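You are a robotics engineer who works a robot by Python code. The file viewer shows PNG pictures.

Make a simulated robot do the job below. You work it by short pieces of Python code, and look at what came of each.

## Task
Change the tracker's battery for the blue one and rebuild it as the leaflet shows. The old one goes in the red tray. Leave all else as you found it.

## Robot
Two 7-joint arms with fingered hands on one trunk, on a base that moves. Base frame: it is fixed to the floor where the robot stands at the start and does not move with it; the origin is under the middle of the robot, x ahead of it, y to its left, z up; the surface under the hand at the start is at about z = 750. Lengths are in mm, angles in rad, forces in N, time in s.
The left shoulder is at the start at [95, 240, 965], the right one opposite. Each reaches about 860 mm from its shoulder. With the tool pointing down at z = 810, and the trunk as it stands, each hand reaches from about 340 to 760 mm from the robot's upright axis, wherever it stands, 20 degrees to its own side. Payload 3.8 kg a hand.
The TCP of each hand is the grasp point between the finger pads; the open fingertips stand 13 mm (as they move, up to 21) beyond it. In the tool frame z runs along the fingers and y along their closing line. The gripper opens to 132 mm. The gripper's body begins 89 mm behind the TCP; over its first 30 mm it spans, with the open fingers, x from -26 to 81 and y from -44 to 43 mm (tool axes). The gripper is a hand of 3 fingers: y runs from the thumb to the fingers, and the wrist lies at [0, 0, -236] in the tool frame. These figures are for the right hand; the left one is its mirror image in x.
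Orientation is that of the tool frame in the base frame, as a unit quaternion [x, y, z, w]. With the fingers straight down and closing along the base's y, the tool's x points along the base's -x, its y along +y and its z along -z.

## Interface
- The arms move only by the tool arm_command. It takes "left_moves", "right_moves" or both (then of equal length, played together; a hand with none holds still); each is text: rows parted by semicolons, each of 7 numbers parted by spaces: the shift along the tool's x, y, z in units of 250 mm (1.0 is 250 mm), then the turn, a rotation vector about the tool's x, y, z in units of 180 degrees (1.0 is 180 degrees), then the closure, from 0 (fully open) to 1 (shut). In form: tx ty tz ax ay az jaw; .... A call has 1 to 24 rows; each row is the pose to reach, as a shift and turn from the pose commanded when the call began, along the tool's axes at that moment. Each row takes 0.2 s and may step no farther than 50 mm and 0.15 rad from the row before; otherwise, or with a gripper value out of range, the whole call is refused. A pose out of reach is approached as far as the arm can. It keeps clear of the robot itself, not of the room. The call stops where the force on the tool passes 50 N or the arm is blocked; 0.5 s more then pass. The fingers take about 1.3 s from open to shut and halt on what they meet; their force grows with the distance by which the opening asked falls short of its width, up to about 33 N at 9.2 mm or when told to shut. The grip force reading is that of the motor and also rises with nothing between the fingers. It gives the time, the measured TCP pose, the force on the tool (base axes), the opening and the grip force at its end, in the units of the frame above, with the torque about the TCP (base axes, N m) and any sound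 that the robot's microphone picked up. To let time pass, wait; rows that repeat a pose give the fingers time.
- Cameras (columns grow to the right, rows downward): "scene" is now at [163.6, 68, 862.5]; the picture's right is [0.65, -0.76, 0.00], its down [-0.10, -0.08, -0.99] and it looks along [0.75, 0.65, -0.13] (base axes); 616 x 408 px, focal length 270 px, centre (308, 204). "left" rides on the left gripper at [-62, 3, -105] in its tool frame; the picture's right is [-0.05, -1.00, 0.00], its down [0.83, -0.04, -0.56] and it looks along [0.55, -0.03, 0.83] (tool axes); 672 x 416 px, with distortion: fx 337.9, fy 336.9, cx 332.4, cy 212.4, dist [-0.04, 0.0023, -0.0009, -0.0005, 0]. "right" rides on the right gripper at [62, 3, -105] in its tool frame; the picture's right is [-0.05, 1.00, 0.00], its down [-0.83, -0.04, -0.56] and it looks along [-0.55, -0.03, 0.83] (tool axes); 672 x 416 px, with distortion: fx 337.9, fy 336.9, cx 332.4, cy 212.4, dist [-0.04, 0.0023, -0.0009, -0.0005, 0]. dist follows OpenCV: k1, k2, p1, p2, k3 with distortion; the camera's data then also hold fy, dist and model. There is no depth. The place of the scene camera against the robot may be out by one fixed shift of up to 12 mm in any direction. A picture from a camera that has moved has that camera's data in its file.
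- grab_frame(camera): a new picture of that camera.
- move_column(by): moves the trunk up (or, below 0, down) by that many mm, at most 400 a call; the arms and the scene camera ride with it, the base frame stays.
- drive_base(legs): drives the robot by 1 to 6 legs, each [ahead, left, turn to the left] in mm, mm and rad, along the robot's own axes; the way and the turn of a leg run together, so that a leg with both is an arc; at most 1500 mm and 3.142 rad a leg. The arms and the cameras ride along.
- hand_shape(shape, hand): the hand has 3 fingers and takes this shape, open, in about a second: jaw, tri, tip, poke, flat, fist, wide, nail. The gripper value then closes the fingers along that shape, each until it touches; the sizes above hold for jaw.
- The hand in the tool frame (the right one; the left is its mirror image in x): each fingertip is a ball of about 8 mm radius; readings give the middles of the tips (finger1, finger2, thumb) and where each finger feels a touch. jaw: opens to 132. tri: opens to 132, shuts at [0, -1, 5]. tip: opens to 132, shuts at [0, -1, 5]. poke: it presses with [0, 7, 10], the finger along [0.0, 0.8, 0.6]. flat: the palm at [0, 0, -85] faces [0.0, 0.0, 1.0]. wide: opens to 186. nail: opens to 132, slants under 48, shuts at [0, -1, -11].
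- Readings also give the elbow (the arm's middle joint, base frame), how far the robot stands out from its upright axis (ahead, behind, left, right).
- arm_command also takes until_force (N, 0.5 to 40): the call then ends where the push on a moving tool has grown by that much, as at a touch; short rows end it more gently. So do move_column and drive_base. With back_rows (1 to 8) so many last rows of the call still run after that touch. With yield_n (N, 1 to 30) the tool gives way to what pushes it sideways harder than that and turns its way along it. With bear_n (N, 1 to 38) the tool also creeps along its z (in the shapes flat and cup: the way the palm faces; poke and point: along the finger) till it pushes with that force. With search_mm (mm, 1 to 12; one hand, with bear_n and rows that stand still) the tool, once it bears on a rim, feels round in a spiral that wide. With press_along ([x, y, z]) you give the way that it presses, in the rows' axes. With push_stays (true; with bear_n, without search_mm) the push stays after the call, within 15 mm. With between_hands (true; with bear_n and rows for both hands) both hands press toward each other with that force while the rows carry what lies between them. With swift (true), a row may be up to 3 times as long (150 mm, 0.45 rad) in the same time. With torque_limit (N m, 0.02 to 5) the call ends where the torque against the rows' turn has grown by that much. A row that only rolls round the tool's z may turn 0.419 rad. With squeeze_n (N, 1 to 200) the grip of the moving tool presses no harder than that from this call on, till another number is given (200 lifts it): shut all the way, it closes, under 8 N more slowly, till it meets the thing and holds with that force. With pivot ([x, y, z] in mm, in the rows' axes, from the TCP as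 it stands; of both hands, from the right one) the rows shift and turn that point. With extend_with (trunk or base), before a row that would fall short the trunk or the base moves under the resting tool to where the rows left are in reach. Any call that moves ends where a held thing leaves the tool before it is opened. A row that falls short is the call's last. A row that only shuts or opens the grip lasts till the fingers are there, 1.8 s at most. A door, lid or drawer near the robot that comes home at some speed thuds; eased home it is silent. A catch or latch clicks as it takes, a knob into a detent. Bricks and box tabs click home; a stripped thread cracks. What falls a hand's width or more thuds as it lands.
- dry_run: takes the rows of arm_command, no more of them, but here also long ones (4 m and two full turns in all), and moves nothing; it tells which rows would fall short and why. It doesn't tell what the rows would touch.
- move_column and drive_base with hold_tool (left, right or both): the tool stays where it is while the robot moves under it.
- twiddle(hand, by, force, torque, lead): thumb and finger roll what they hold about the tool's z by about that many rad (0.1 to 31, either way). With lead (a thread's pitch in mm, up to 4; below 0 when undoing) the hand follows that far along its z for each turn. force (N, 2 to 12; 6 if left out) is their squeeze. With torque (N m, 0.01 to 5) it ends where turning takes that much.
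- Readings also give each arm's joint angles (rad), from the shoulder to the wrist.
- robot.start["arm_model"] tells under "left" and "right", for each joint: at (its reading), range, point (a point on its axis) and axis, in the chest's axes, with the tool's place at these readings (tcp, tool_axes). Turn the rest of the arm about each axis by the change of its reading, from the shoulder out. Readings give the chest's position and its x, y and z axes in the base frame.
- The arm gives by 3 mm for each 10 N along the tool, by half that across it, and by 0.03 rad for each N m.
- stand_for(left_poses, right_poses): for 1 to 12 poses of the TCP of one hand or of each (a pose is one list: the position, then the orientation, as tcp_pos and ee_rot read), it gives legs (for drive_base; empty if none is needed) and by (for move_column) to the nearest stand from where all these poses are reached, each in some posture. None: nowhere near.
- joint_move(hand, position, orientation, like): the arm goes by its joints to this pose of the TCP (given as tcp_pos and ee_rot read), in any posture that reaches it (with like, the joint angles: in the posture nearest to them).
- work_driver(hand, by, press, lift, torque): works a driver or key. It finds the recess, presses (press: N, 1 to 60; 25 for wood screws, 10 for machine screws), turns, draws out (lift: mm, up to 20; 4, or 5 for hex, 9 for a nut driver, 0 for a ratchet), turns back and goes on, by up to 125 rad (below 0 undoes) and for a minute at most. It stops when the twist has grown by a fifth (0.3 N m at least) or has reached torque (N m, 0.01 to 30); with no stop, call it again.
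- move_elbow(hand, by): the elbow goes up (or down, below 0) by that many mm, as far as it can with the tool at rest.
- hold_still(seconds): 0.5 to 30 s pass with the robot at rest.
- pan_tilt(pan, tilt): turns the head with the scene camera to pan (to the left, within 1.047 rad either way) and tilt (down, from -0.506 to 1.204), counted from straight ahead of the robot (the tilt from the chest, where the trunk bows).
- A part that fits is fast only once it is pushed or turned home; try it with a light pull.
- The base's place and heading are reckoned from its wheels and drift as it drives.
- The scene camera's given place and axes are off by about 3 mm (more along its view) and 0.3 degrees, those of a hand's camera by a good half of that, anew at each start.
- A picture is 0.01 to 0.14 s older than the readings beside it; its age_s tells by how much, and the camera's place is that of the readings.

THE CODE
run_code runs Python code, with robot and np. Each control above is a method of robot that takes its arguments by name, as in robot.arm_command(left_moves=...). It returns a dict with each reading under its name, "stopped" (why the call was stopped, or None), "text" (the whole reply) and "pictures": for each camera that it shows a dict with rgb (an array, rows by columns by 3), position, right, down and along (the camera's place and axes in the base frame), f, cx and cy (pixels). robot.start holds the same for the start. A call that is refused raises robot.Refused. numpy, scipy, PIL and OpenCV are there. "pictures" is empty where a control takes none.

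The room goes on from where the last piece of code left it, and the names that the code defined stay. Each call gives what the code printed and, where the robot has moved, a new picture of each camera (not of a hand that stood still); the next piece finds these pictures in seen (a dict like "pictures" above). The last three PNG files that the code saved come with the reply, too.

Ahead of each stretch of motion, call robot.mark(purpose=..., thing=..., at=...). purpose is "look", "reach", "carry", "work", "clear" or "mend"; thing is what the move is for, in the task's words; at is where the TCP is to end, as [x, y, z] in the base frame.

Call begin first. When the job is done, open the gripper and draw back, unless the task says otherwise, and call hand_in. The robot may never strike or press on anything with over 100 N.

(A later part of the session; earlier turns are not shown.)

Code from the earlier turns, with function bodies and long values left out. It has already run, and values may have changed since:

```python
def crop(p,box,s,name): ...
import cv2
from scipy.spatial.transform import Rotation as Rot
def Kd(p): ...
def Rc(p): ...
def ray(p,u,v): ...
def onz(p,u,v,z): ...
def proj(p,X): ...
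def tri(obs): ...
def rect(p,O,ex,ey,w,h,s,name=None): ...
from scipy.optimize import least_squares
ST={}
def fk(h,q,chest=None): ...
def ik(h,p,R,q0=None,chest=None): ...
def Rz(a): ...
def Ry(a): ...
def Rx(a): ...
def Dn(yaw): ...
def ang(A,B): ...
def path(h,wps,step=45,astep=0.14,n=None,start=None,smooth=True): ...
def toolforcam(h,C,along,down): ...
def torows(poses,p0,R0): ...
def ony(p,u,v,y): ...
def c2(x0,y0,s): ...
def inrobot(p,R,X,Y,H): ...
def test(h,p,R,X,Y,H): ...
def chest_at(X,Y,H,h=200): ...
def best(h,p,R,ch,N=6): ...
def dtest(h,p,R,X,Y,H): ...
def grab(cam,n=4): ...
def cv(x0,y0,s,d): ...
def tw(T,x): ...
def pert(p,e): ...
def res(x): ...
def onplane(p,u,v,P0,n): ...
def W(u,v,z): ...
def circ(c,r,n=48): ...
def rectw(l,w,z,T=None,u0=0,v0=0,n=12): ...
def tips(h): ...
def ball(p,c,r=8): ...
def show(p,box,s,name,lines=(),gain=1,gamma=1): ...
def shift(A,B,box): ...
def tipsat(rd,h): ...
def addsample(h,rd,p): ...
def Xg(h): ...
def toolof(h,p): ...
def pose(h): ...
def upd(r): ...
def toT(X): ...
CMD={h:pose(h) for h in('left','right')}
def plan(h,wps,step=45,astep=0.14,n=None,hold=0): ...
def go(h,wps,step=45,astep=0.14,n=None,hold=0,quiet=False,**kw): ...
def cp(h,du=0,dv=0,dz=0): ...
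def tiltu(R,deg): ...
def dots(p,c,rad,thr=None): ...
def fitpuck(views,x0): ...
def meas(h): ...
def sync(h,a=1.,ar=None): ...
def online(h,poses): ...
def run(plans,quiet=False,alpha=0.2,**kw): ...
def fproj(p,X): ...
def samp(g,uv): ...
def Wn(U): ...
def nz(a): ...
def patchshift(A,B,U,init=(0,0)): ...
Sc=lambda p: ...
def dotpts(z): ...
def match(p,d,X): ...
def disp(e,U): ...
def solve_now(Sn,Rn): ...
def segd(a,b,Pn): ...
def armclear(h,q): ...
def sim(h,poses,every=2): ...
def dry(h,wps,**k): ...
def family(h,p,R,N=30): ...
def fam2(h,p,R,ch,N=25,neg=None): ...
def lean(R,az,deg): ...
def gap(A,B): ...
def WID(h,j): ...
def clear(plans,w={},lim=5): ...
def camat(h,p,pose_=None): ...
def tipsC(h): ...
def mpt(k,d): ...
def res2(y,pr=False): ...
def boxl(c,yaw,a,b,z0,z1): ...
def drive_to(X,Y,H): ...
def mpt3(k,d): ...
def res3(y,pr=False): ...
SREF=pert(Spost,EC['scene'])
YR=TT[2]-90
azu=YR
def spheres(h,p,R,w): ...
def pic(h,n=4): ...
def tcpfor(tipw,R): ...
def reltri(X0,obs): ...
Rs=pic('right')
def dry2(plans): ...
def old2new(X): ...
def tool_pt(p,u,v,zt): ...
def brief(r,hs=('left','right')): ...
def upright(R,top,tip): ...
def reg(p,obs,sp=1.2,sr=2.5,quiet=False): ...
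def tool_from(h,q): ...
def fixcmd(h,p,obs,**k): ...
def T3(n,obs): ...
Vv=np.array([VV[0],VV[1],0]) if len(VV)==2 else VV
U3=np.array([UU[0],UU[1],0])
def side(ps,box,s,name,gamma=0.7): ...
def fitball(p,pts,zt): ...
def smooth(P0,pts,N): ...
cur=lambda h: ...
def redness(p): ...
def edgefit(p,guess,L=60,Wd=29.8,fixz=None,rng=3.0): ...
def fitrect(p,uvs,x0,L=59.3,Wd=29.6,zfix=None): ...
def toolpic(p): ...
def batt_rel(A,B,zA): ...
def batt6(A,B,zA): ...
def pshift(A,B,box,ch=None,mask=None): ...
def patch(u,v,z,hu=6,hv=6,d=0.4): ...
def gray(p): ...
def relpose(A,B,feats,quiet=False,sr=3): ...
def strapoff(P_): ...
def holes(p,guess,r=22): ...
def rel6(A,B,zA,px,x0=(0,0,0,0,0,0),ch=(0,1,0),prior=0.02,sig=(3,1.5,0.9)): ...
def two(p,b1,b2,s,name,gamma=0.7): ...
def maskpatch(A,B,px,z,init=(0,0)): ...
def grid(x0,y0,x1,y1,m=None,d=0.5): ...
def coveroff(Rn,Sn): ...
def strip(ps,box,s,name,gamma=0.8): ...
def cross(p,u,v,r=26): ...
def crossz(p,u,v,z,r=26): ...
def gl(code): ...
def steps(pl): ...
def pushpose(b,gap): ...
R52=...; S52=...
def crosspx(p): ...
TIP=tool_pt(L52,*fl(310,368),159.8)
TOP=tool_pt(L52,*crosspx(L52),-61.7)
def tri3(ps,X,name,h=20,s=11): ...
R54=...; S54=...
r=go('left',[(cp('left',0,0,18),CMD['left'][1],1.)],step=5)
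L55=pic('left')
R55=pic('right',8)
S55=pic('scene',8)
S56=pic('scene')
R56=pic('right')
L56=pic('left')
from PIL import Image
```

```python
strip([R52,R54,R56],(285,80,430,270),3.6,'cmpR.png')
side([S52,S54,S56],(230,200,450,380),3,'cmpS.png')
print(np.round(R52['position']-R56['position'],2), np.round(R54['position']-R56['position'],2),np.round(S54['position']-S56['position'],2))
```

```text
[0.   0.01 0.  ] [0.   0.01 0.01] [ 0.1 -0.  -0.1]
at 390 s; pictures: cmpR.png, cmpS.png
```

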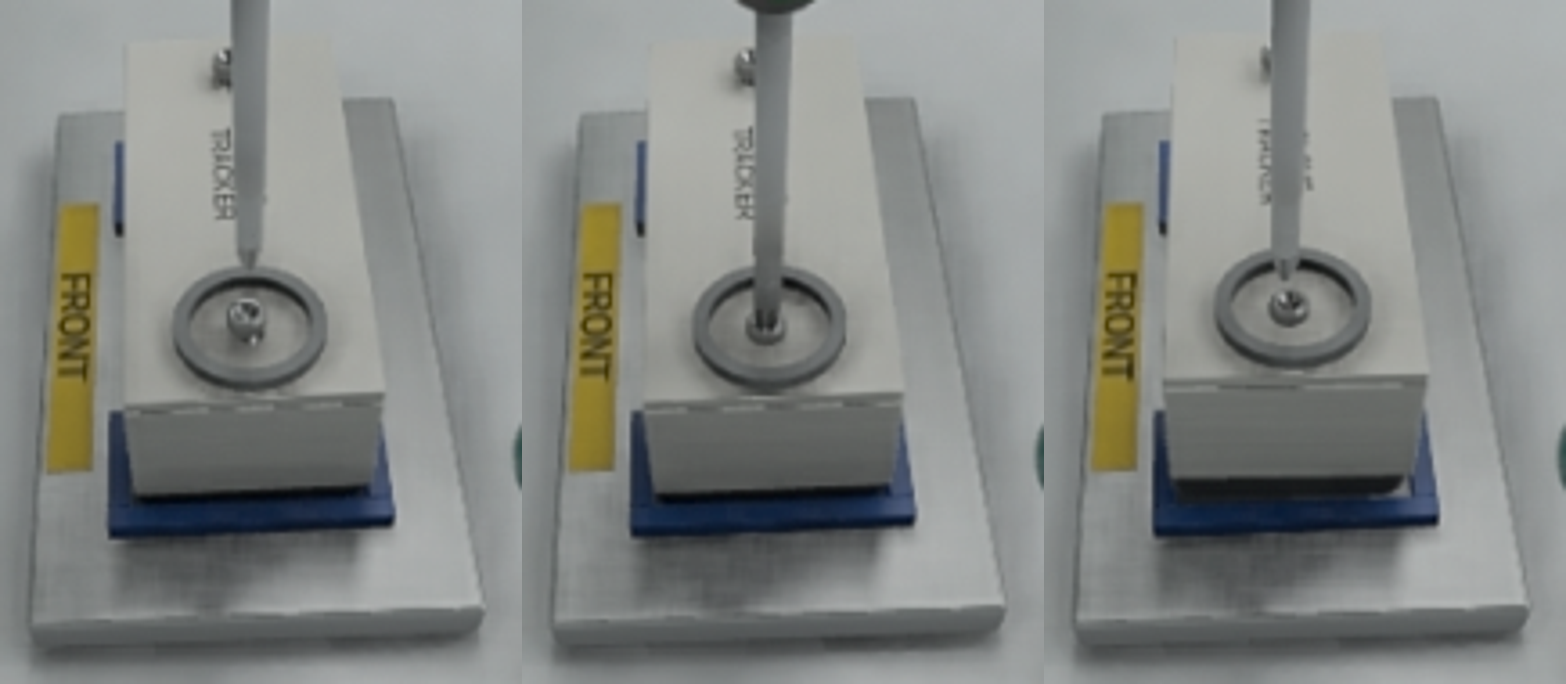

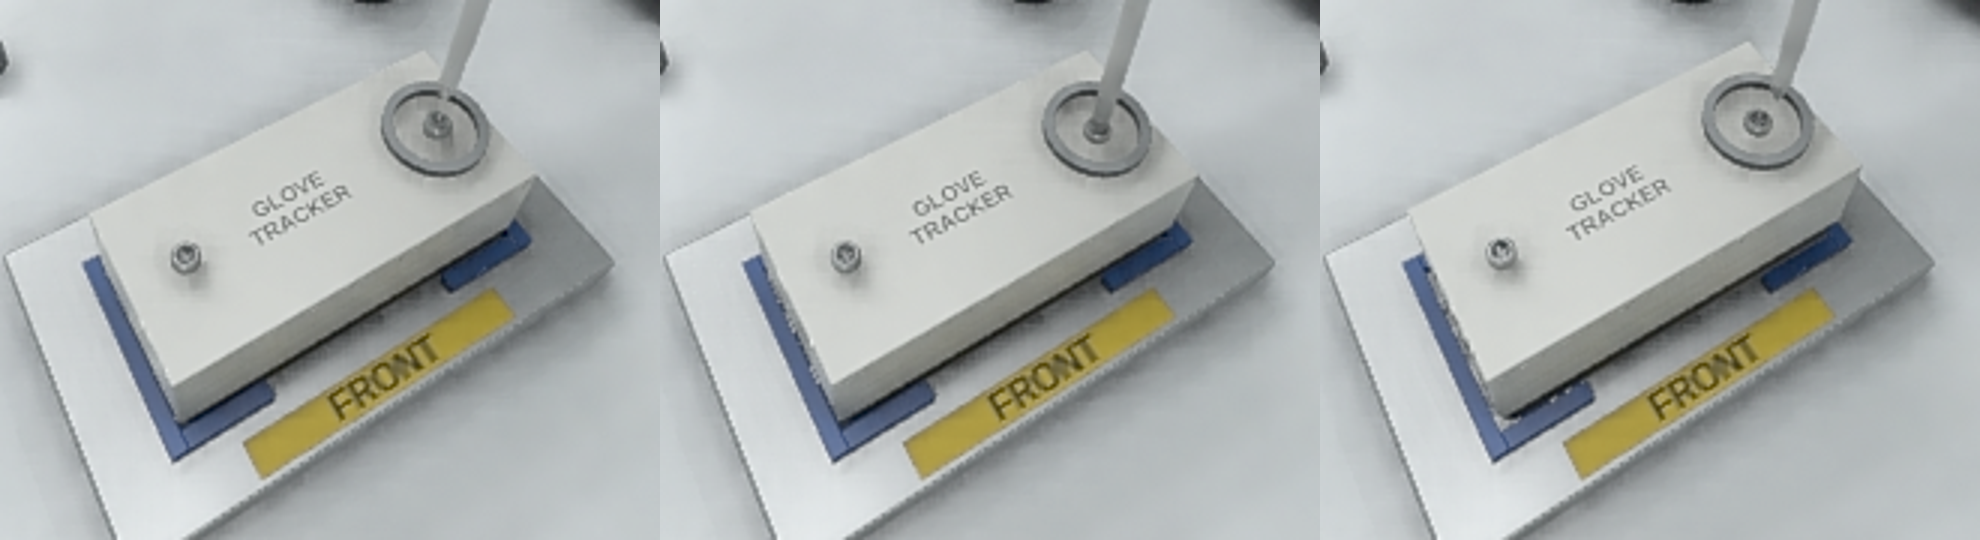

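```python
def covpts():
    P=[]
    # edges of the cover top (a band of +-1.5 mm), text and ring
    for u in np.arange(-62,63,1.0):
        for d in (-1.5,-0.75,0,0.75,1.5):
            P+= [(u,29+d,809.6),(u,-29+d,809.6)]
    for v in np.arange(-26,27,1.0):
        for d in (-1.5,-0.75,0,0.75,1.5):
            P+= [(65+d,v,809.6),(-65+d,v,809.6)]
    for u in np.arange(-22,22,0.8):
        for v in np.arange(-11,11,0.8): P.append((u,v,809.6))
    for a in np.arange(0,360,4):
        for r in np.arange(13.5,19.6,0.75): P.append((46.2+r*np.cos(np.radians(a)),r*np.sin(np.radians(a)),812.3))
    return np.array(P)
def segd(uv,a,b):
    d=b-a;t=np.clip(((uv-a)@d)/(d@d),0,1);return np.linalg.norm(uv-a-t[:,None]*d,axis=1)
def trk6(pairs,x0=(0,0,0,0,0,0),sig=(2.5,1.3,0.8)):
    "pairs: (A,B,[(a,b,r) segments to leave out, px in A or B]); gives du,dv,dz and turns about u,v,z of the tracker about (0,0,763)"
    U=covpts();c=np.array([0,0,763.]);x=np.array(x0,float)+0.01
    for sg in sig:
        def g(p):
            a=np.log(p['rgb'].astype(float).mean(2)+10);return cv2.GaussianBlur(a,(0,0),sg)-cv2.GaussianBlur(a,(0,0),10)
        D=[]
        for A,B,ex in pairs:
            uv=proj(A,Wn(U));m=(uv[:,0]>3)&(uv[:,1]>3)&(uv[:,0]<A['rgb'].shape[1]-3)&(uv[:,1]<A['rgb'].shape[0]-3)
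            for a,b,r in ex: m&=segd(uv,np.array(a,float),np.array(b,float))>r
            D.append((U[m],nz(samp(g(A),uv[m])),g(B),B))
        def f(x):
            o=[]
            for Um,a,gb,B in D:
                Y=Rot.from_rotvec(np.radians(x[3:])).apply(Um-c)+c+x[:3];o.append(nz(samp(gb,proj(B,Wn(Y))))-a)
            return np.concatenate(o)
        s=least_squares(f,x,x_scale=1,loss='soft_l1',f_scale=0.5);x=s.x
    C=np.array([(-62,-26,763),(-62,26,763),(62,-26,763),(62,26,763)],float)
    print('x',x.round(2),'err',round(np.mean(s.fun**2),3))
    for q,y in zip(C,Rot.from_rotvec(np.radians(x[3:])).apply(C-c)+c+x[:3]): print(q[:2],(y-q).round(2))
    return x
x56=trk6([(S54,S56,[((378,240),(400,170),7)]),(R54,R56,[((352,170),(354,50),9)])],x0=(0,0,3,0,0,0))
x54=trk6([(S52,S54,[((378,240),(400,170),7)]),(R52,R54,[((352,170),(354,50),9)])])
side([S54,S56],(245,255,345,365),8,'a.png',gamma=0.6)
side([S54,S56],(345,205,445,315),8,'b.png',gamma=0.6)
side([R54,R56],(305,175,405,240),8,'c.png',gamma=0.55)
```

```text
x [ 1.5  -0.21  3.29 -0.95 -2.67 -0.58] err 0.095
[-62. -26.] [1.29 0.4  0.82]
[-62.  26.] [ 1.84  0.39 -0.03]
[ 62. -26.] [ 1.15 -0.82  6.61]
[62. 26.] [ 1.7  -0.83  5.76]
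x [ 0.67 -0.22  0.24 -0.28 -0.49 -0.57] err 0.04
[-62. -26.] [ 0.42  0.39 -0.17]
[-62.  26.] [ 0.93  0.39 -0.42]
[ 62. -26.] [ 0.41 -0.83  0.9 ]
[62. 26.] [ 0.92 -0.83  0.65]
at 390 s; pictures: a.png, b.png, c.png
```

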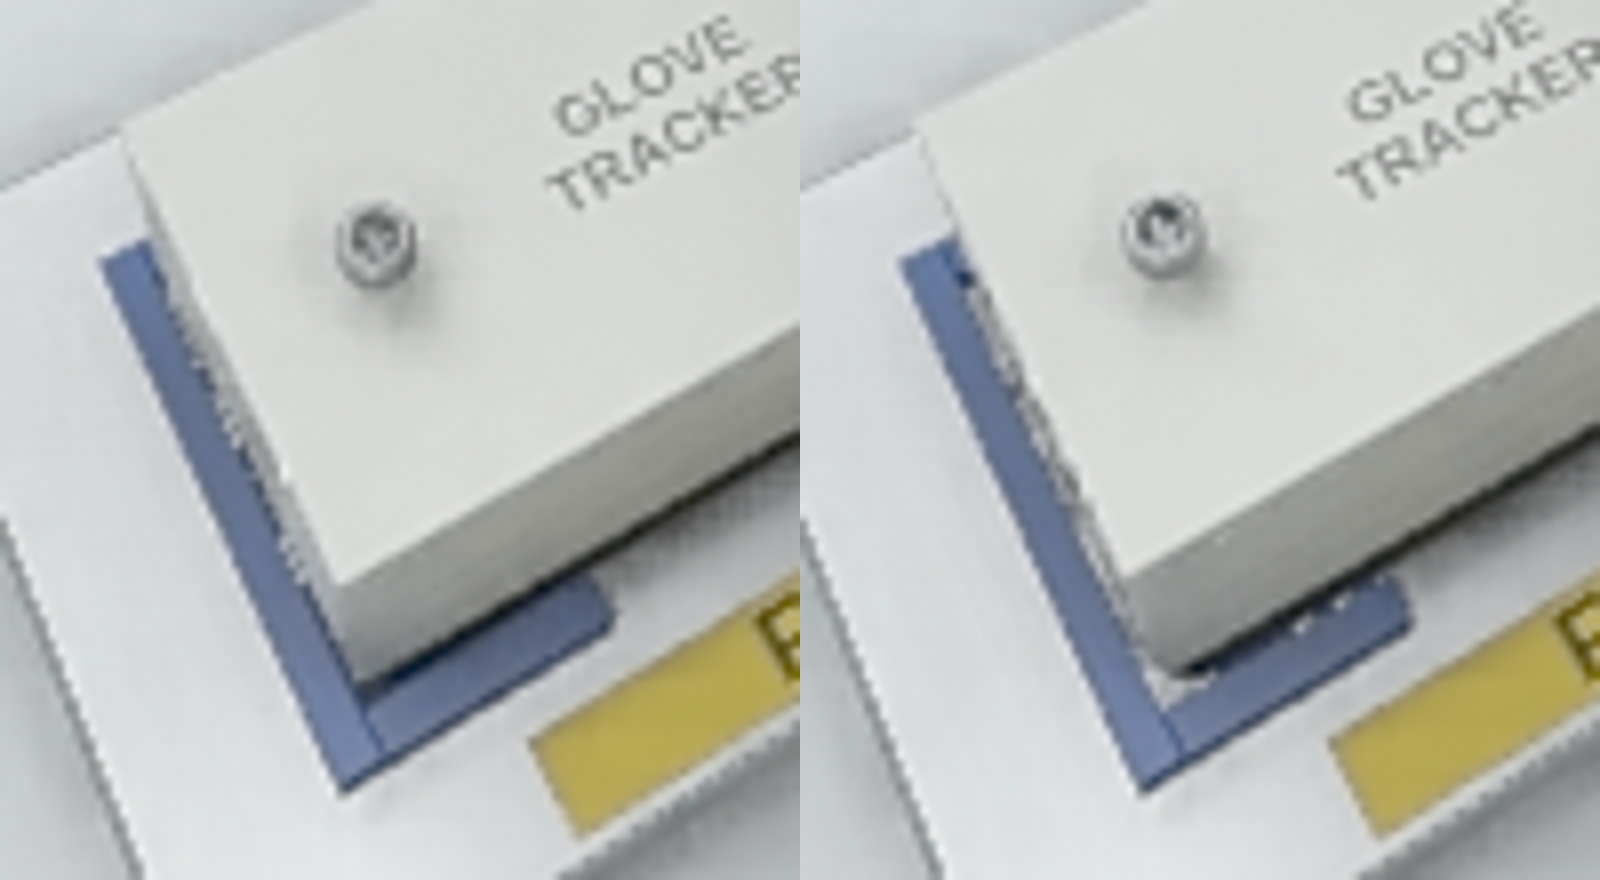

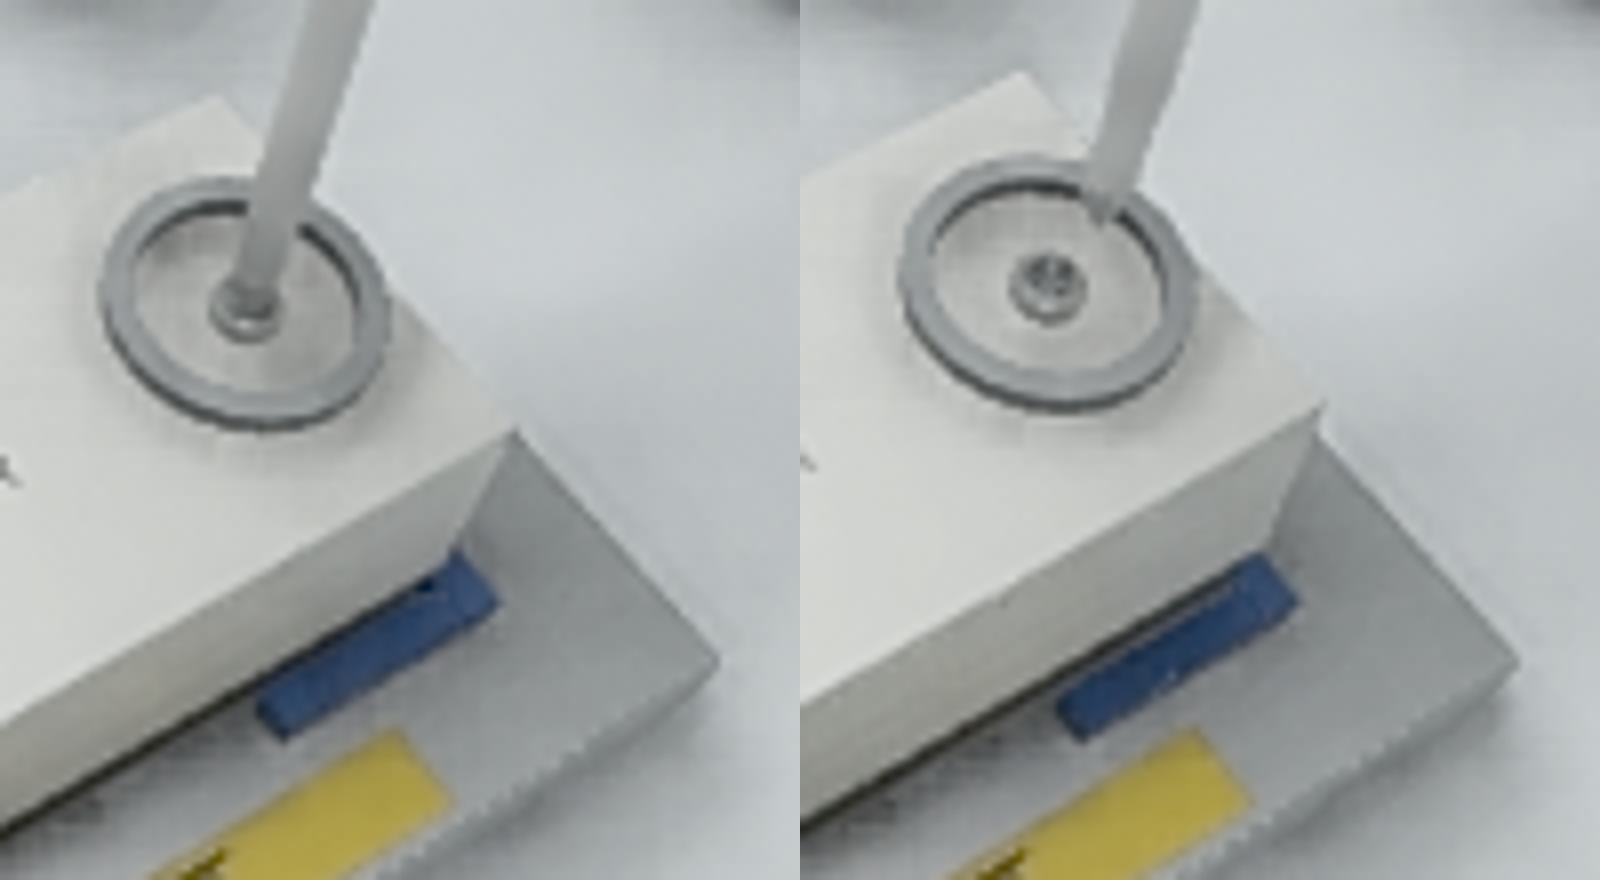

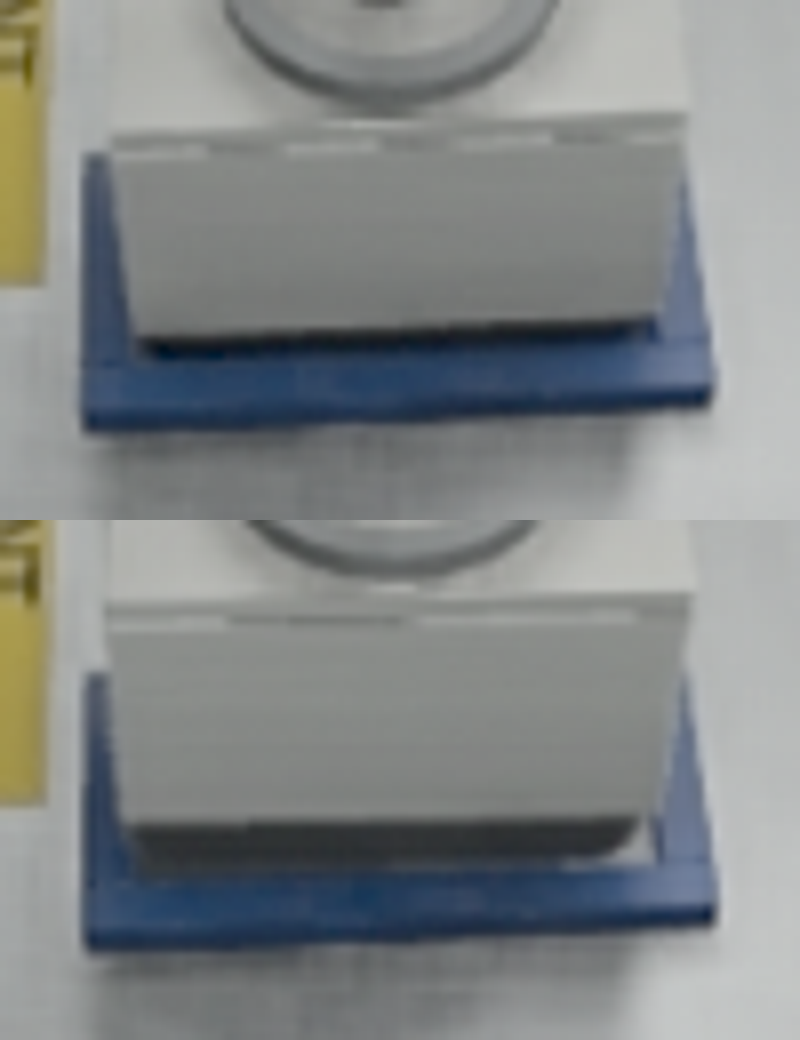

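```python
xx=trk6([(S52,S56,[((378,240),(400,170),7)]),(R52,R56,[((352,170),(354,50),9)])],x0=(2,0,3,0,-3,-1))
print(TIP,TOP, crosspx(L56))
show(L56,(313,60,353,110),16,'a.png',gamma=0.8)
print(ST['right_joints'] if 'right_joints' in ST else [k for k in ST])
```

```text
x [ 1.9  -0.5   3.77 -1.23 -2.92 -1.11] err 0.083
[-62. -26.] [1.47 0.68 1.14]
[-62.  26.] [2.51 0.66 0.05]
[ 62. -26.] [ 1.29 -1.66  7.49]
[62. 26.] [ 2.32 -1.68  6.39]
[ -3.14   0.85 159.8 ] [  1.15   0.56 -61.7 ] (np.float64(312.8894635366048), np.float64(343.2827024344086))
['stopped', 't', 'left_tcp_pos', 'left_ee_rot', 'left_wrist_force', 'left_ft_torque', 'left_grip_width', 'left_finger_force', 'left_shape', 'left_fingertips', 'left_joint angles', 'left_elbow', 'right_tcp_pos', 'right_ee_rot', 'right_wrist_force', 'right_ft_torque', 'right_grip_width', 'right_finger_force', 'right_shape', 'right_fingertips', 'right_joint angles', 'right_elbow', 'trunk travel left (down, up)', 'robot x, y, heading', 'stands out', 'chest position', 'chest axes', 'head pan, tilt', "left joints allow a turn about the tool's z of", "right joints allow a turn about the tool's z of", 'left_mean force', 'right_mean force', 'right_touch', 'stopped in row 5 (right hand)', 'stopped in row 7 (right hand)', 'stopped in row 8 (right hand)', 'left_touch', 'heard', 'stopped in row 3 (left hand)', 'stopped in row 4 (left hand)', 'cut short', 'turned', 'stopped in row 9 (left hand)', 'stopped in row 5 (left hand)', 'stopped in row 6 (left hand)']
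at 390 s; pictures: a.png
```

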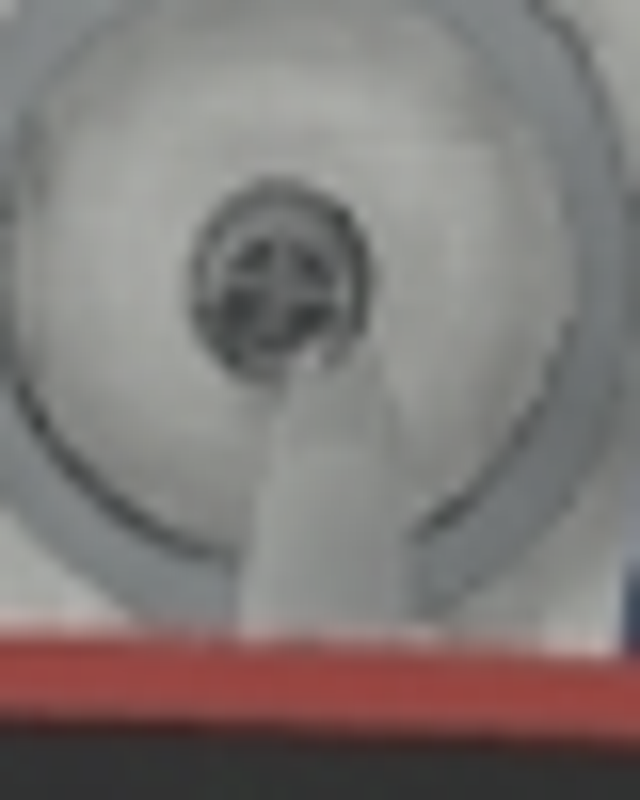

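```python
tL,RLm=L56['tool']
T0=tool_pt(L56,333.5,81.5,159.8);print(T0,toT(tL+RLm@T0))
F=tri3([L56,R56,S56],tL+RLm@T0,'a.png',h=16,s=14)
for th in (68,72,75):
    Rg=lean(Dn(YR),azu,th);print(th);dry('right',[(W(27,0,799),Rg,0.4)])
```

```text
[ -2.77  -1.31 159.8 ] [ 46.17  -0.91 828.14]
68
every row is in reach
72
every row is in reach
75
every row is in reach
at 390 s; pictures: scene, a.png
```

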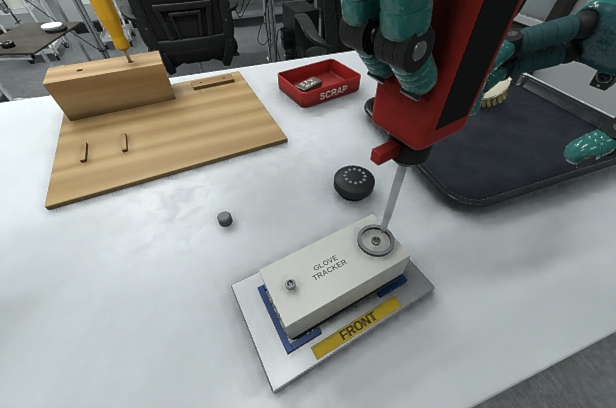

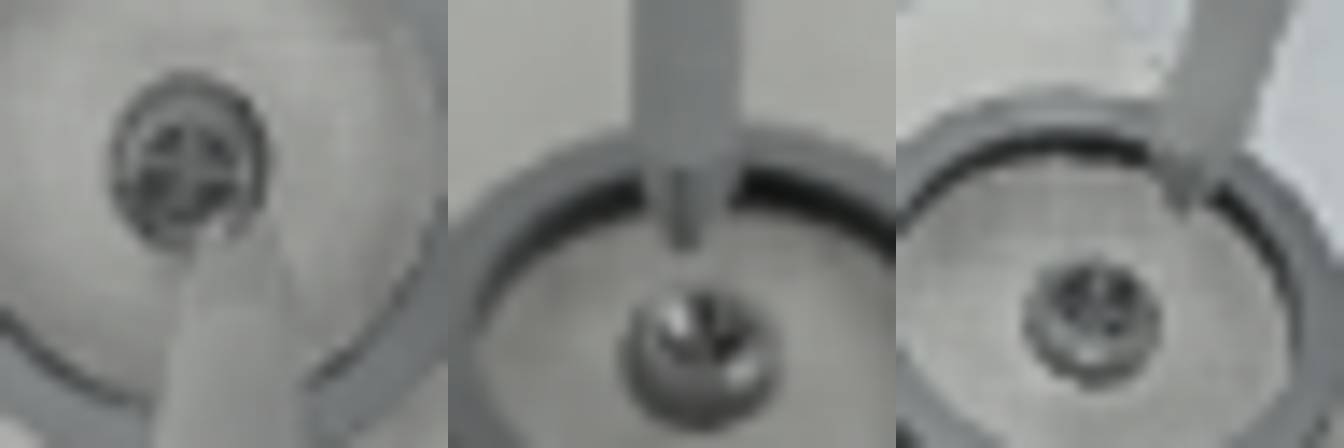

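```python
X,e=tri([(L56,*F[0](245,205)),(R56,*F[1](684,252)),(S56,*F[2](1183,217))]);print(toT(X),e,RLm.T@(X-tL))
Xs,e=tri([(L56,*F[0](188,172)),(R56,*F[1](698,325)),(S56,*F[2](1093,302))]);print('screw',toT(Xs),e)
TIP=tool_pt(L56,333.5,81.2,159.8);TOP=tool_pt(L56,*crosspx(L56),-61.7);RW=upright(Dn(20),TOP,TIP);print(TIP,TOP,np.degrees(ang(RW,Dn(20))))
RG=lean(Dn(YR),azu,72)
N=16
pL=smooth(cur('left'),[(tcpfor(W(30,-0.5,836),RW),RW,1.0),(tcpfor(W(-46,-0.2,836),RW),RW,1.0)],12)
pR=smooth(cur('right'),[(W(75,-1,830),RG,0.36),(W(40,-1,803),RG,0.36),(W(27,-1,799.5),RG,0.38)],N)
pl={'left':pL,'right':pR}
print(steps(pl));print(clear(pl,{'left':50}));dry2(pl)
print(ST['right_elbow'],toT(ST['right_elbow']))
```

```text
[ 48.    -0.83 828.56] [array([1.9, 1.6]), array([-0.5, -0.1]), array([-2.2, -0.2])] [ -2.74  -3.13 159.36]
screw [ 44.46  -0.25 819.43] [array([ 1.6, -0.4]), array([-0.9, -0.7]), array([-0.9,  0.2])]
[ -2.98  -1.3  159.8 ] [  1.42   3.83 -61.7 ] 1.7483861694902187
left 12 max step 10 mm 0.009 rad total turn 1
right 16 max step 15 mm 0.008 rad total turn 4
True
gaps [73, 78, 85, 92, 96, 102, 104, 106, 108, 108, 103, 95, 87, 81, 77, 76]
(True, [73, 78, 85, 92, 96, 102, 104, 106, 108, 108, 103, 95, 87, 81, 77, 76])
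['every row is in reach']
[113.4, -78.2, 1069.2] [ 261.28 -283.81 1069.2 ]
at 390 s; pictures: scene
```

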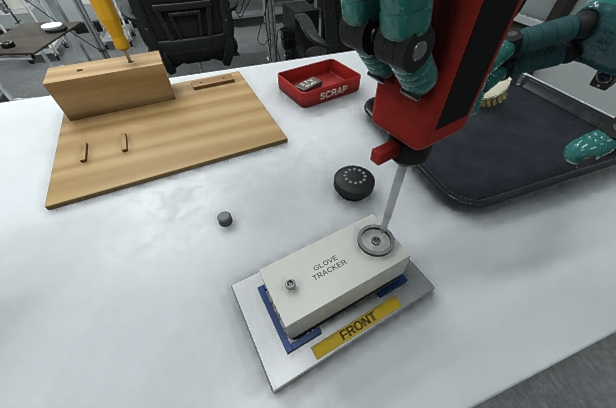

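```python
robot.mark(purpose='mend',thing='tracker (right end on the cradle rim)',at=W(27,-1,799.5).tolist())
r=run(pl)
S57=pic('scene'); R57=pic('right'); L57=pic('left')
print([toT(t) for t in tipsC('right')])
```

```text
left cmd [-43.61   0.08 995.82] meas-cmd [ 0.22  0.22 -0.11] deg 0.18
right cmd [ 27.   -1.  799.5] meas-cmd [-1.19 -0.66  0.43] deg 0.31
t=393.1
 left p=[290.9 298.7 995.7] uvz=[-43.39   0.3  995.71] z=[-0.024, -0.022, -0.999] yaw=19.89 Fuvz=[ 0.03  0.1  -2.9 ] Tuvz=[-0.03 -0.01  0.01] w=37.4 ff=33.0 q=[ 1.5   0.81 -1.04  2.3  -1.46  1.71  1.09] tips=[[-12.6, 28.0, 5.3], [12.1, 27.1, 4.9], [0.4, -25.4, 2.4]]
 right p=[310.2 232.2 799.9] uvz=[ 25.81  -1.66 799.93] z=[-0.952, -0.003, -0.306] yaw=-72.75 Fuvz=[-0.15 -1.11 -0.4 ] Tuvz=[-0.02 -0.02 -0.04] w=82.7 ff=0.1 q=[ 0.96  0.39 -1.07  0.98  2.23 -1.55 -0.34] tips=[[12.4, 49.0, 5.6], [-11.8, 49.6, 5.0], [1.0, -50.3, 3.8]]
  | left_touch: [[-12.7, 22.0, 4.9], [11.0, 21.6, 5.0], [0.0, -20.3, 2.5]]
[array([ 17.59,  47.87, 809.62]), array([ 25.62,  48.46, 786.78]), array([ 22.86, -51.43, 799.4 ])]
at 393 s; pictures: scene, right, left
```

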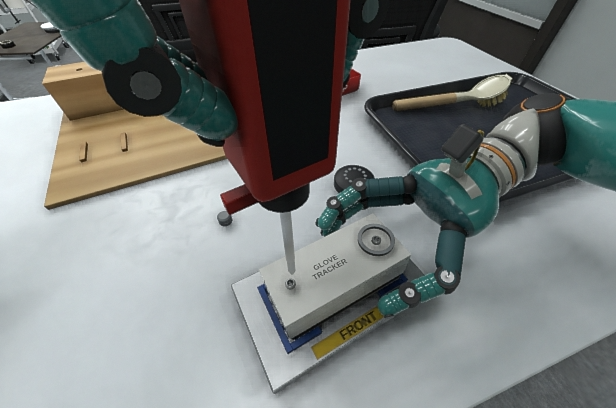

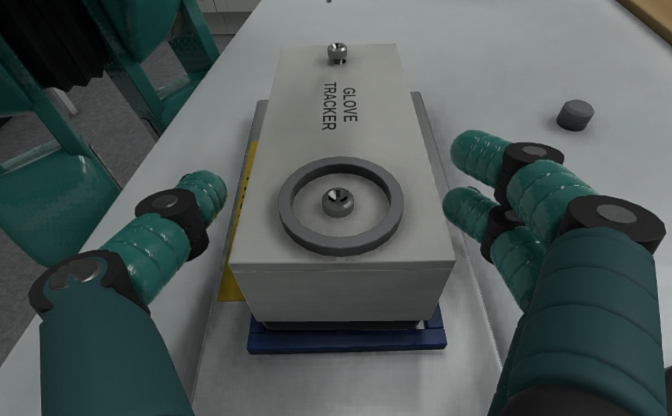

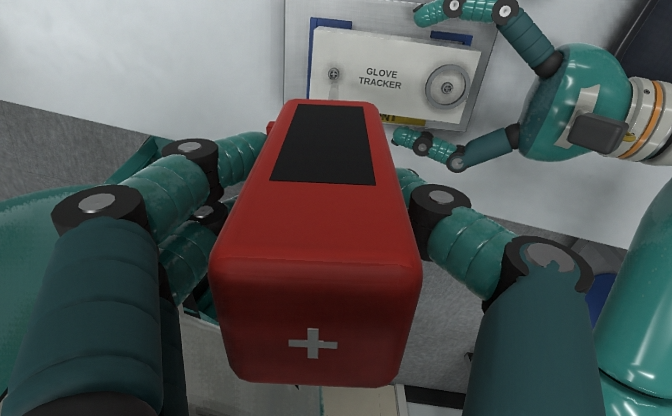

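```python
show(R57,(220,245,470,365),6,'a.png',gamma=0.5)
show(R57,(290,20,390,90),10,'b.png',gamma=0.8)
for nm,(u,v),z in [('cov FR',(229,264),816.5),('cov BR',(455,261),815.5),('cov FL',(281,45),810),('cov BL',(394,43),809.6),('cradle FR',(247,347),769.1),('cradle BR',(446,343),769.1)]:
    print(nm,toT(onz(R57,u,v,z)))
```

```text
cov FR [ 65.13 -28.05 816.5 ]
cov BR [ 66.22  29.04 815.5 ]
cov FL [-66.78 -26.45 810.  ]
cov BL [-62.95  31.11 809.6 ]
cradle FR [ 71.83 -34.51 769.1 ]
cradle BR [ 72.67  35.51 769.1 ]
at 393 s; pictures: a.png, b.png
```

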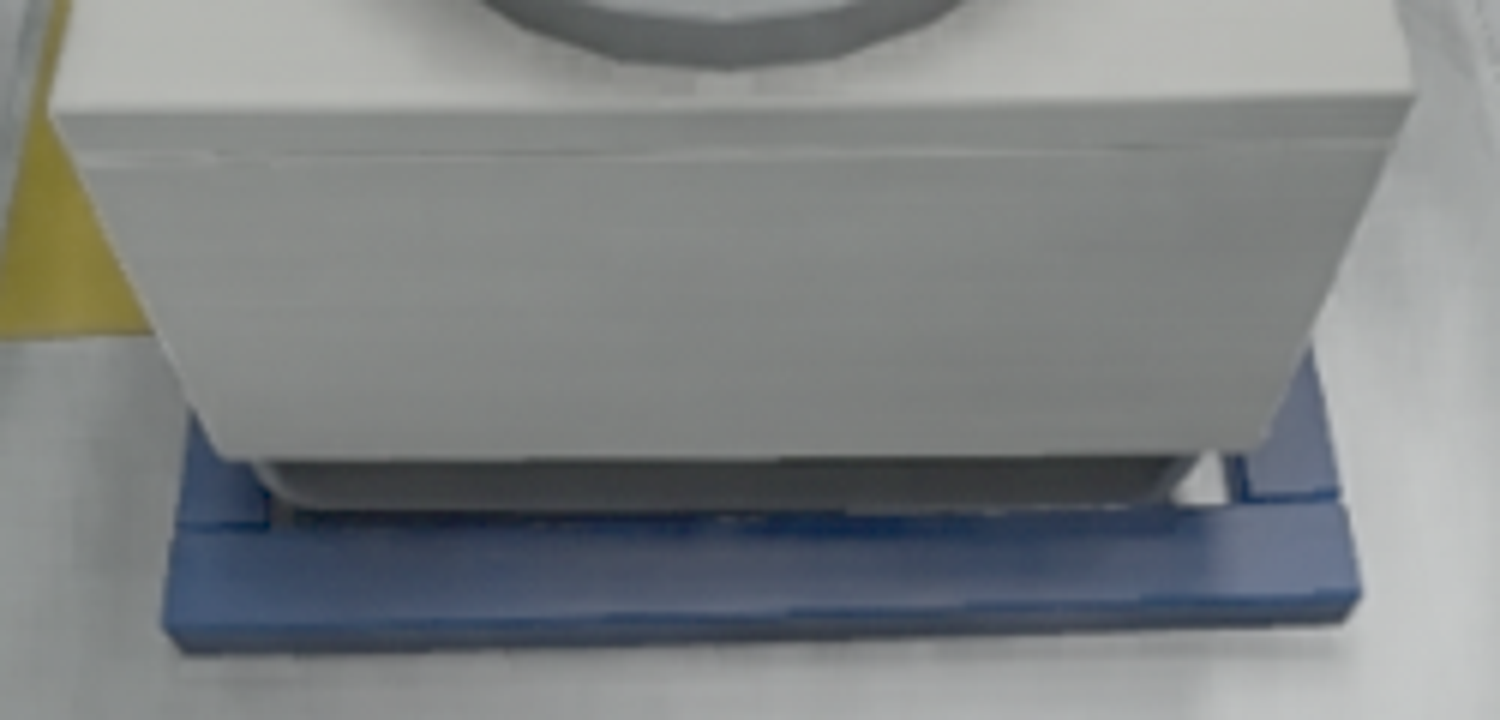

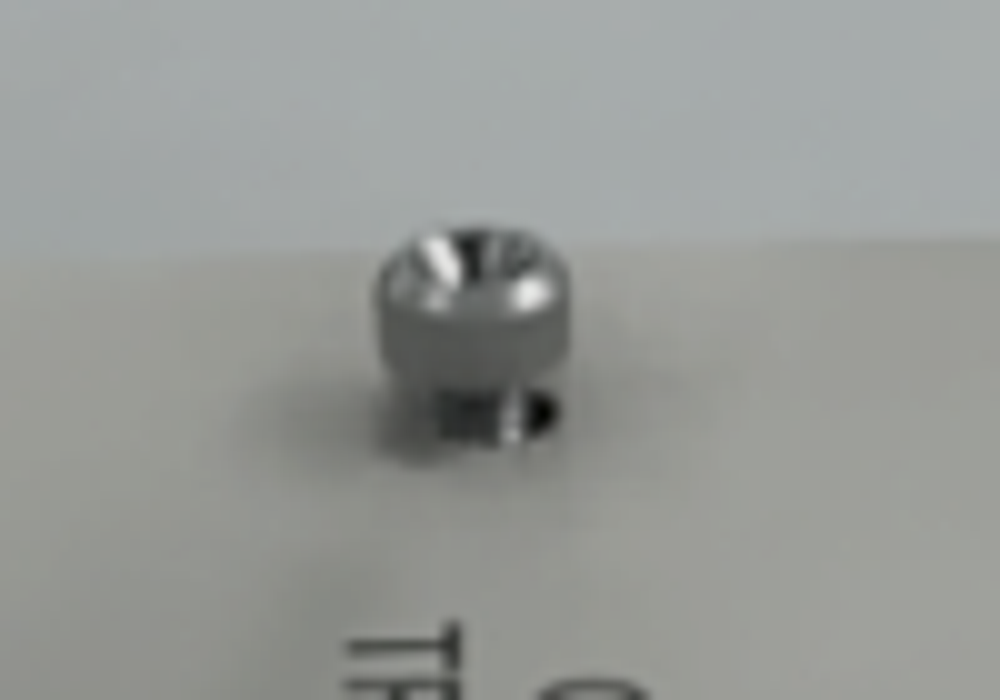

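```python
robot.mark(purpose='mend',thing='tracker (take hold to reseat it)',at=W(26,1.3,799.5).tolist())
p0=CMD['right'][0];p1=cp('right',0,2.6,-0.3)
rows=[(p0+(p1-p0)*f,RG,j) for f,j in [(0.4,0.43),(0.8,0.48),(1,0.51),(1,0.53),(1,0.545),(1,0.56),(1,0.58),(1,0.61),(1,0.64),(1,0.64)]]
r=run({'right':rows},squeeze_n=12,alpha=0)
S58=pic('scene'); R58=pic('right')
show(R58,(220,245,470,365),6,'a.png',gamma=0.5)
```

```text
right cmd [ 26.76   1.47 799.29] meas-cmd [-0.97 -1.63  0.29] deg 0.43
t=395.9
 right p=[311.6 232.7 799.6] uvz=[ 25.8   -0.16 799.57] z=[-0.952, -0.005, -0.305] yaw=-73.03 Fuvz=[-0.15 -0.1   0.04] Tuvz=[ 0.    0.01 -0.03] w=53.7 ff=12.0 q=[ 0.97  0.39 -1.07  0.96  2.23 -1.55 -0.34] tips=[[12.0, 35.5, 5.9], [-12.3, 34.9, 4.6], [0.0, -35.0, 4.2]]
  | left_touch: [[-12.0, 21.7, 5.0], [11.3, 21.8, 5.1], [-0.1, -19.3, 3.3]]
  | right_touch: [[12.3, 30.3, 4.7], [-11.2, 28.9, 4.8], [-0.3, -28.3, 4.5]]
at 396 s; pictures: scene, right, a.png
```

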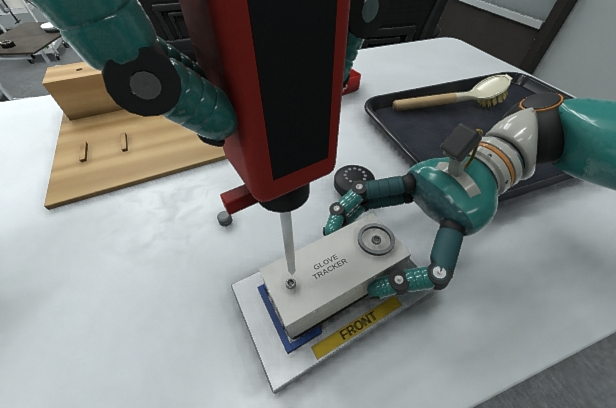

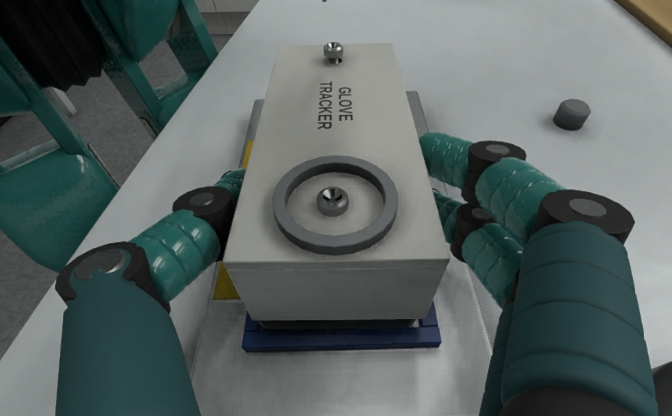

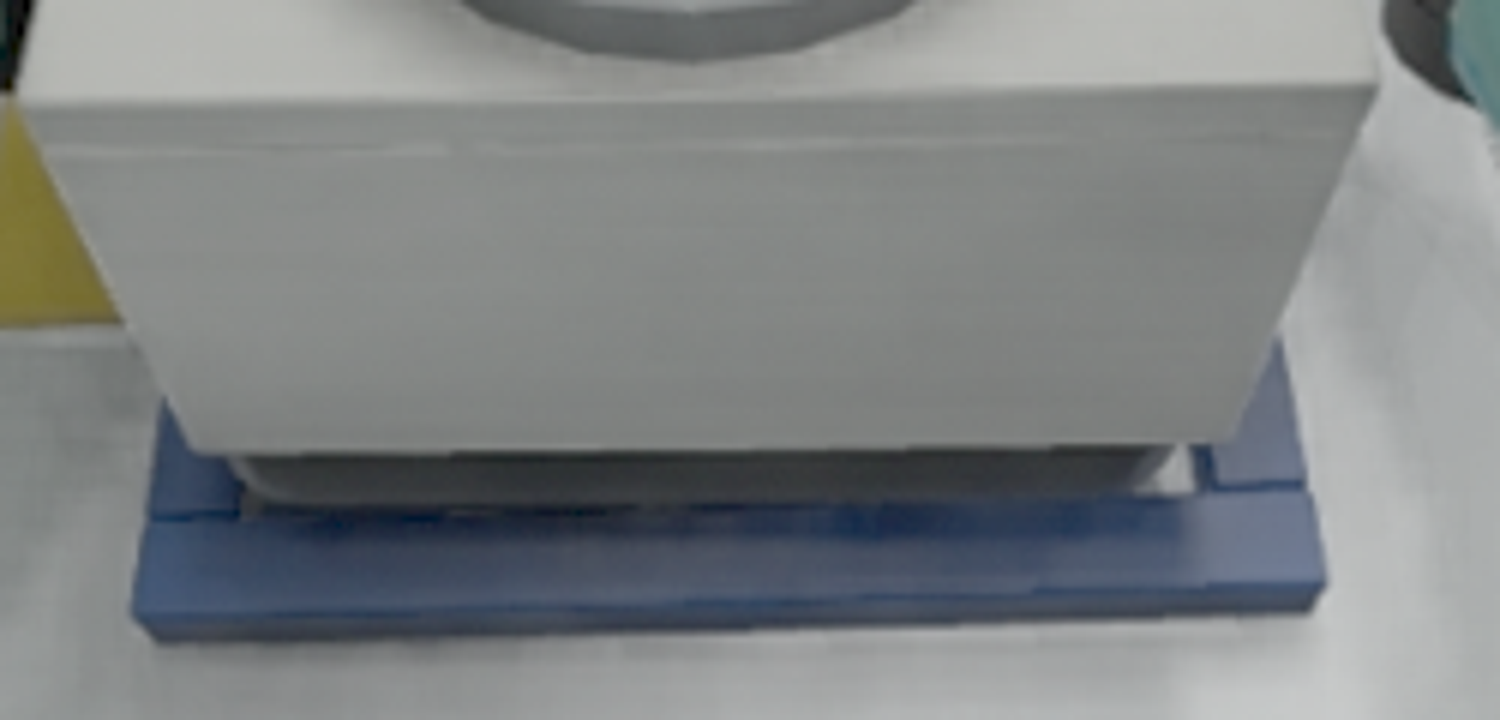

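```python
robot.mark(purpose='mend',thing='tracker (shift over its pocket)',at=cp('right',-1.5,1.0,0).tolist())
r=go('right',[(cp('right',-1.6,1.0,0),RG,0.64)],n=3,hold=1,alpha=0)
S59=pic('scene'); R59=pic('right')
side([R58,R59],(220,295,470,365),6,'a.png',gamma=0.5)
```

```text
right cmd [ 25.16   2.47 799.29] meas-cmd [ 0.51 -1.56  0.67] deg 0.35
t=396.8
 right p=[312.6 233.1 800. ] uvz=[ 25.67   0.91 799.95] z=[-0.952, -0.004, -0.306] yaw=-72.68 Fuvz=[ 0.4 -1.7  0.7] Tuvz=[0.02 0.   0.03] w=53.7 ff=12.6 q=[ 0.97  0.38 -1.07  0.96  2.23 -1.55 -0.34] tips=[[12.0, 35.5, 5.9], [-12.3, 34.9, 4.6], [0.0, -35.0, 4.2]]
  | left_touch: [[-12.0, 22.1, 4.7], [11.3, 22.1, 5.2], [0.7, -20.4, 3.3]]
  | right_touch: [[11.9, 28.7, 5.0], [-10.9, 29.7, 5.0], [-0.4, -29.2, 3.7]]
at 397 s; pictures: scene, a.png
```

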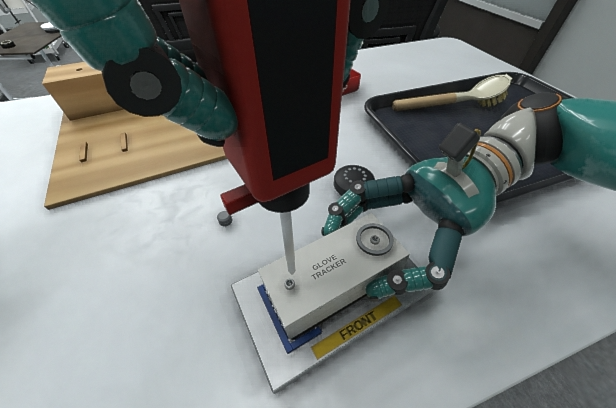

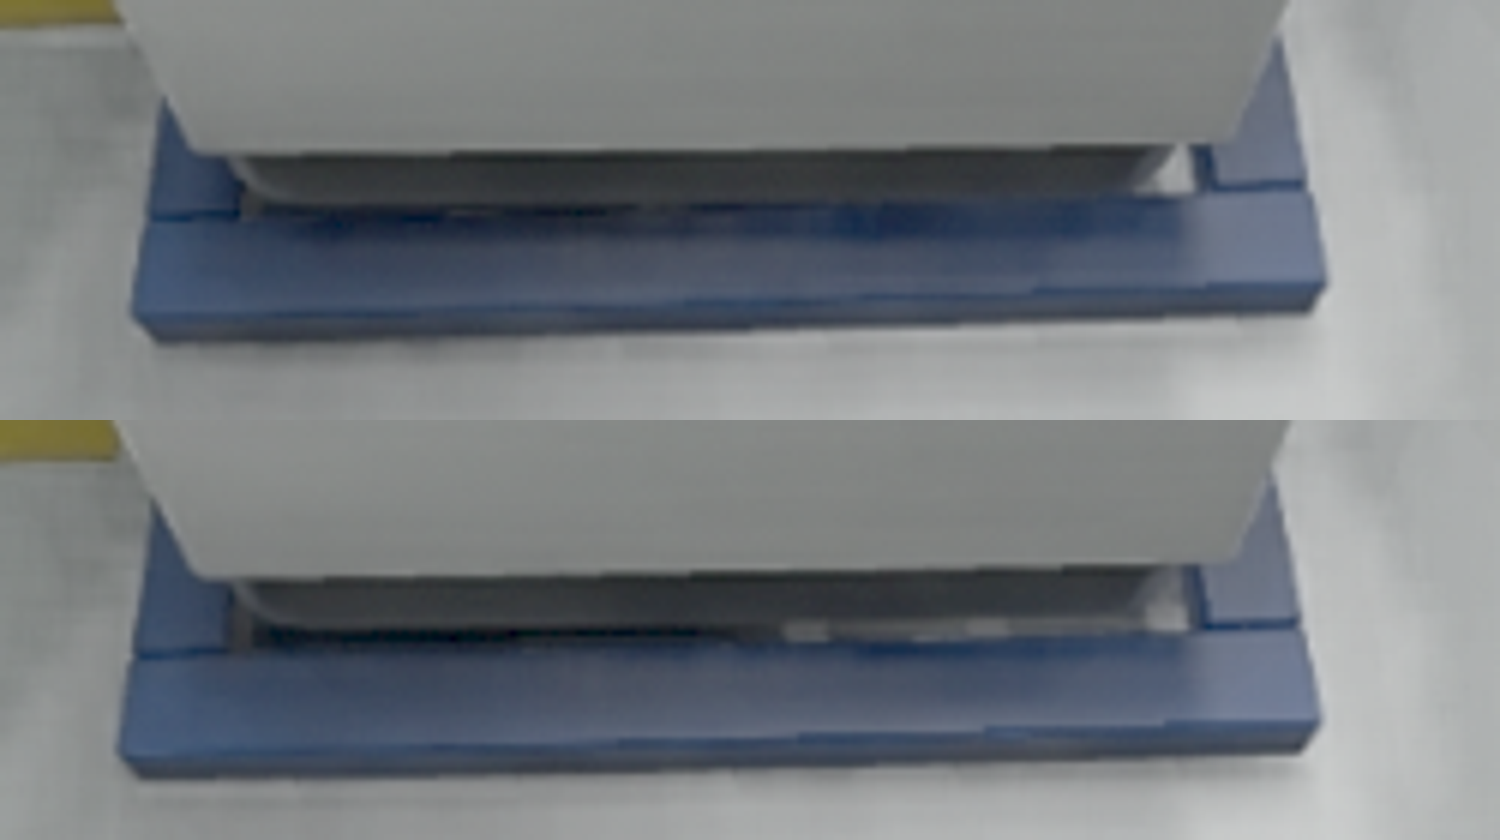

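```python
def hinge(p,R,deg,piv):
    Q=Rot.from_rotvec(np.radians(deg)*np.array(Vv)).as_matrix();return piv+Q@(p-piv),Q@R
piv=W(-62,0,763)
p,R=CMD['right']
rows=[]
for f in (0.15,0.3,0.45,0.6,0.75,0.9,1.05,1.2):
    q,Rq=hinge(p,R,3.0*f,piv);rows.append((q+np.array(Vv)*0.3*min(1,3*f)-np.array(U3)*0.4*f,Rq,0.64))
print(toT(rows[-1][0]))
robot.mark(purpose='mend',thing='tracker (lower into its cradle)',at=rows[-1][0].tolist())
r=run({'right':rows},until_force=6,alpha=0)
S60=pic('scene'); R60=pic('right')
side([R59,R60],(220,295,470,365),6,'a.png',gamma=0.5)
strip([S52,S60],(230,200,450,380),3.5,'b.png')
```

```text
[ 26.79   2.77 793.74]
right cmd [ 25.26   2.53 798.99] meas-cmd [-0.8  -1.22 -0.5 ] deg 2.51
t=398.7
 right p=[312.6 234.4 798.5] uvz=[ 24.46   1.3  798.49] z=[-0.964, -0.003, -0.265] yaw=-70.26 Fuvz=[-0.68 -1.46  0.4 ] Tuvz=[0.03 0.   0.05] w=53.7 ff=11.9 q=[ 0.96  0.35 -1.06  0.9   2.24 -1.59 -0.39] tips=[[12.0, 35.5, 5.9], [-11.7, 34.0, 5.1], [-0.2, -35.9, 4.2]]
  | left_touch: [[-12.4, 21.7, 4.3], [10.6, 21.2, 5.6], [-0.2, -19.8, 3.2]]
  | right_touch: [[11.9, 28.3, 5.6], [-11.0, 28.6, 5.1], [-0.4, -29.5, 3.1]]
  STOPPED: stopped in row 7 (right hand): the force on the tool changed by as much as was asked; the commanded pose now l
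at 399 s; pictures: scene, a.png, b.png
```

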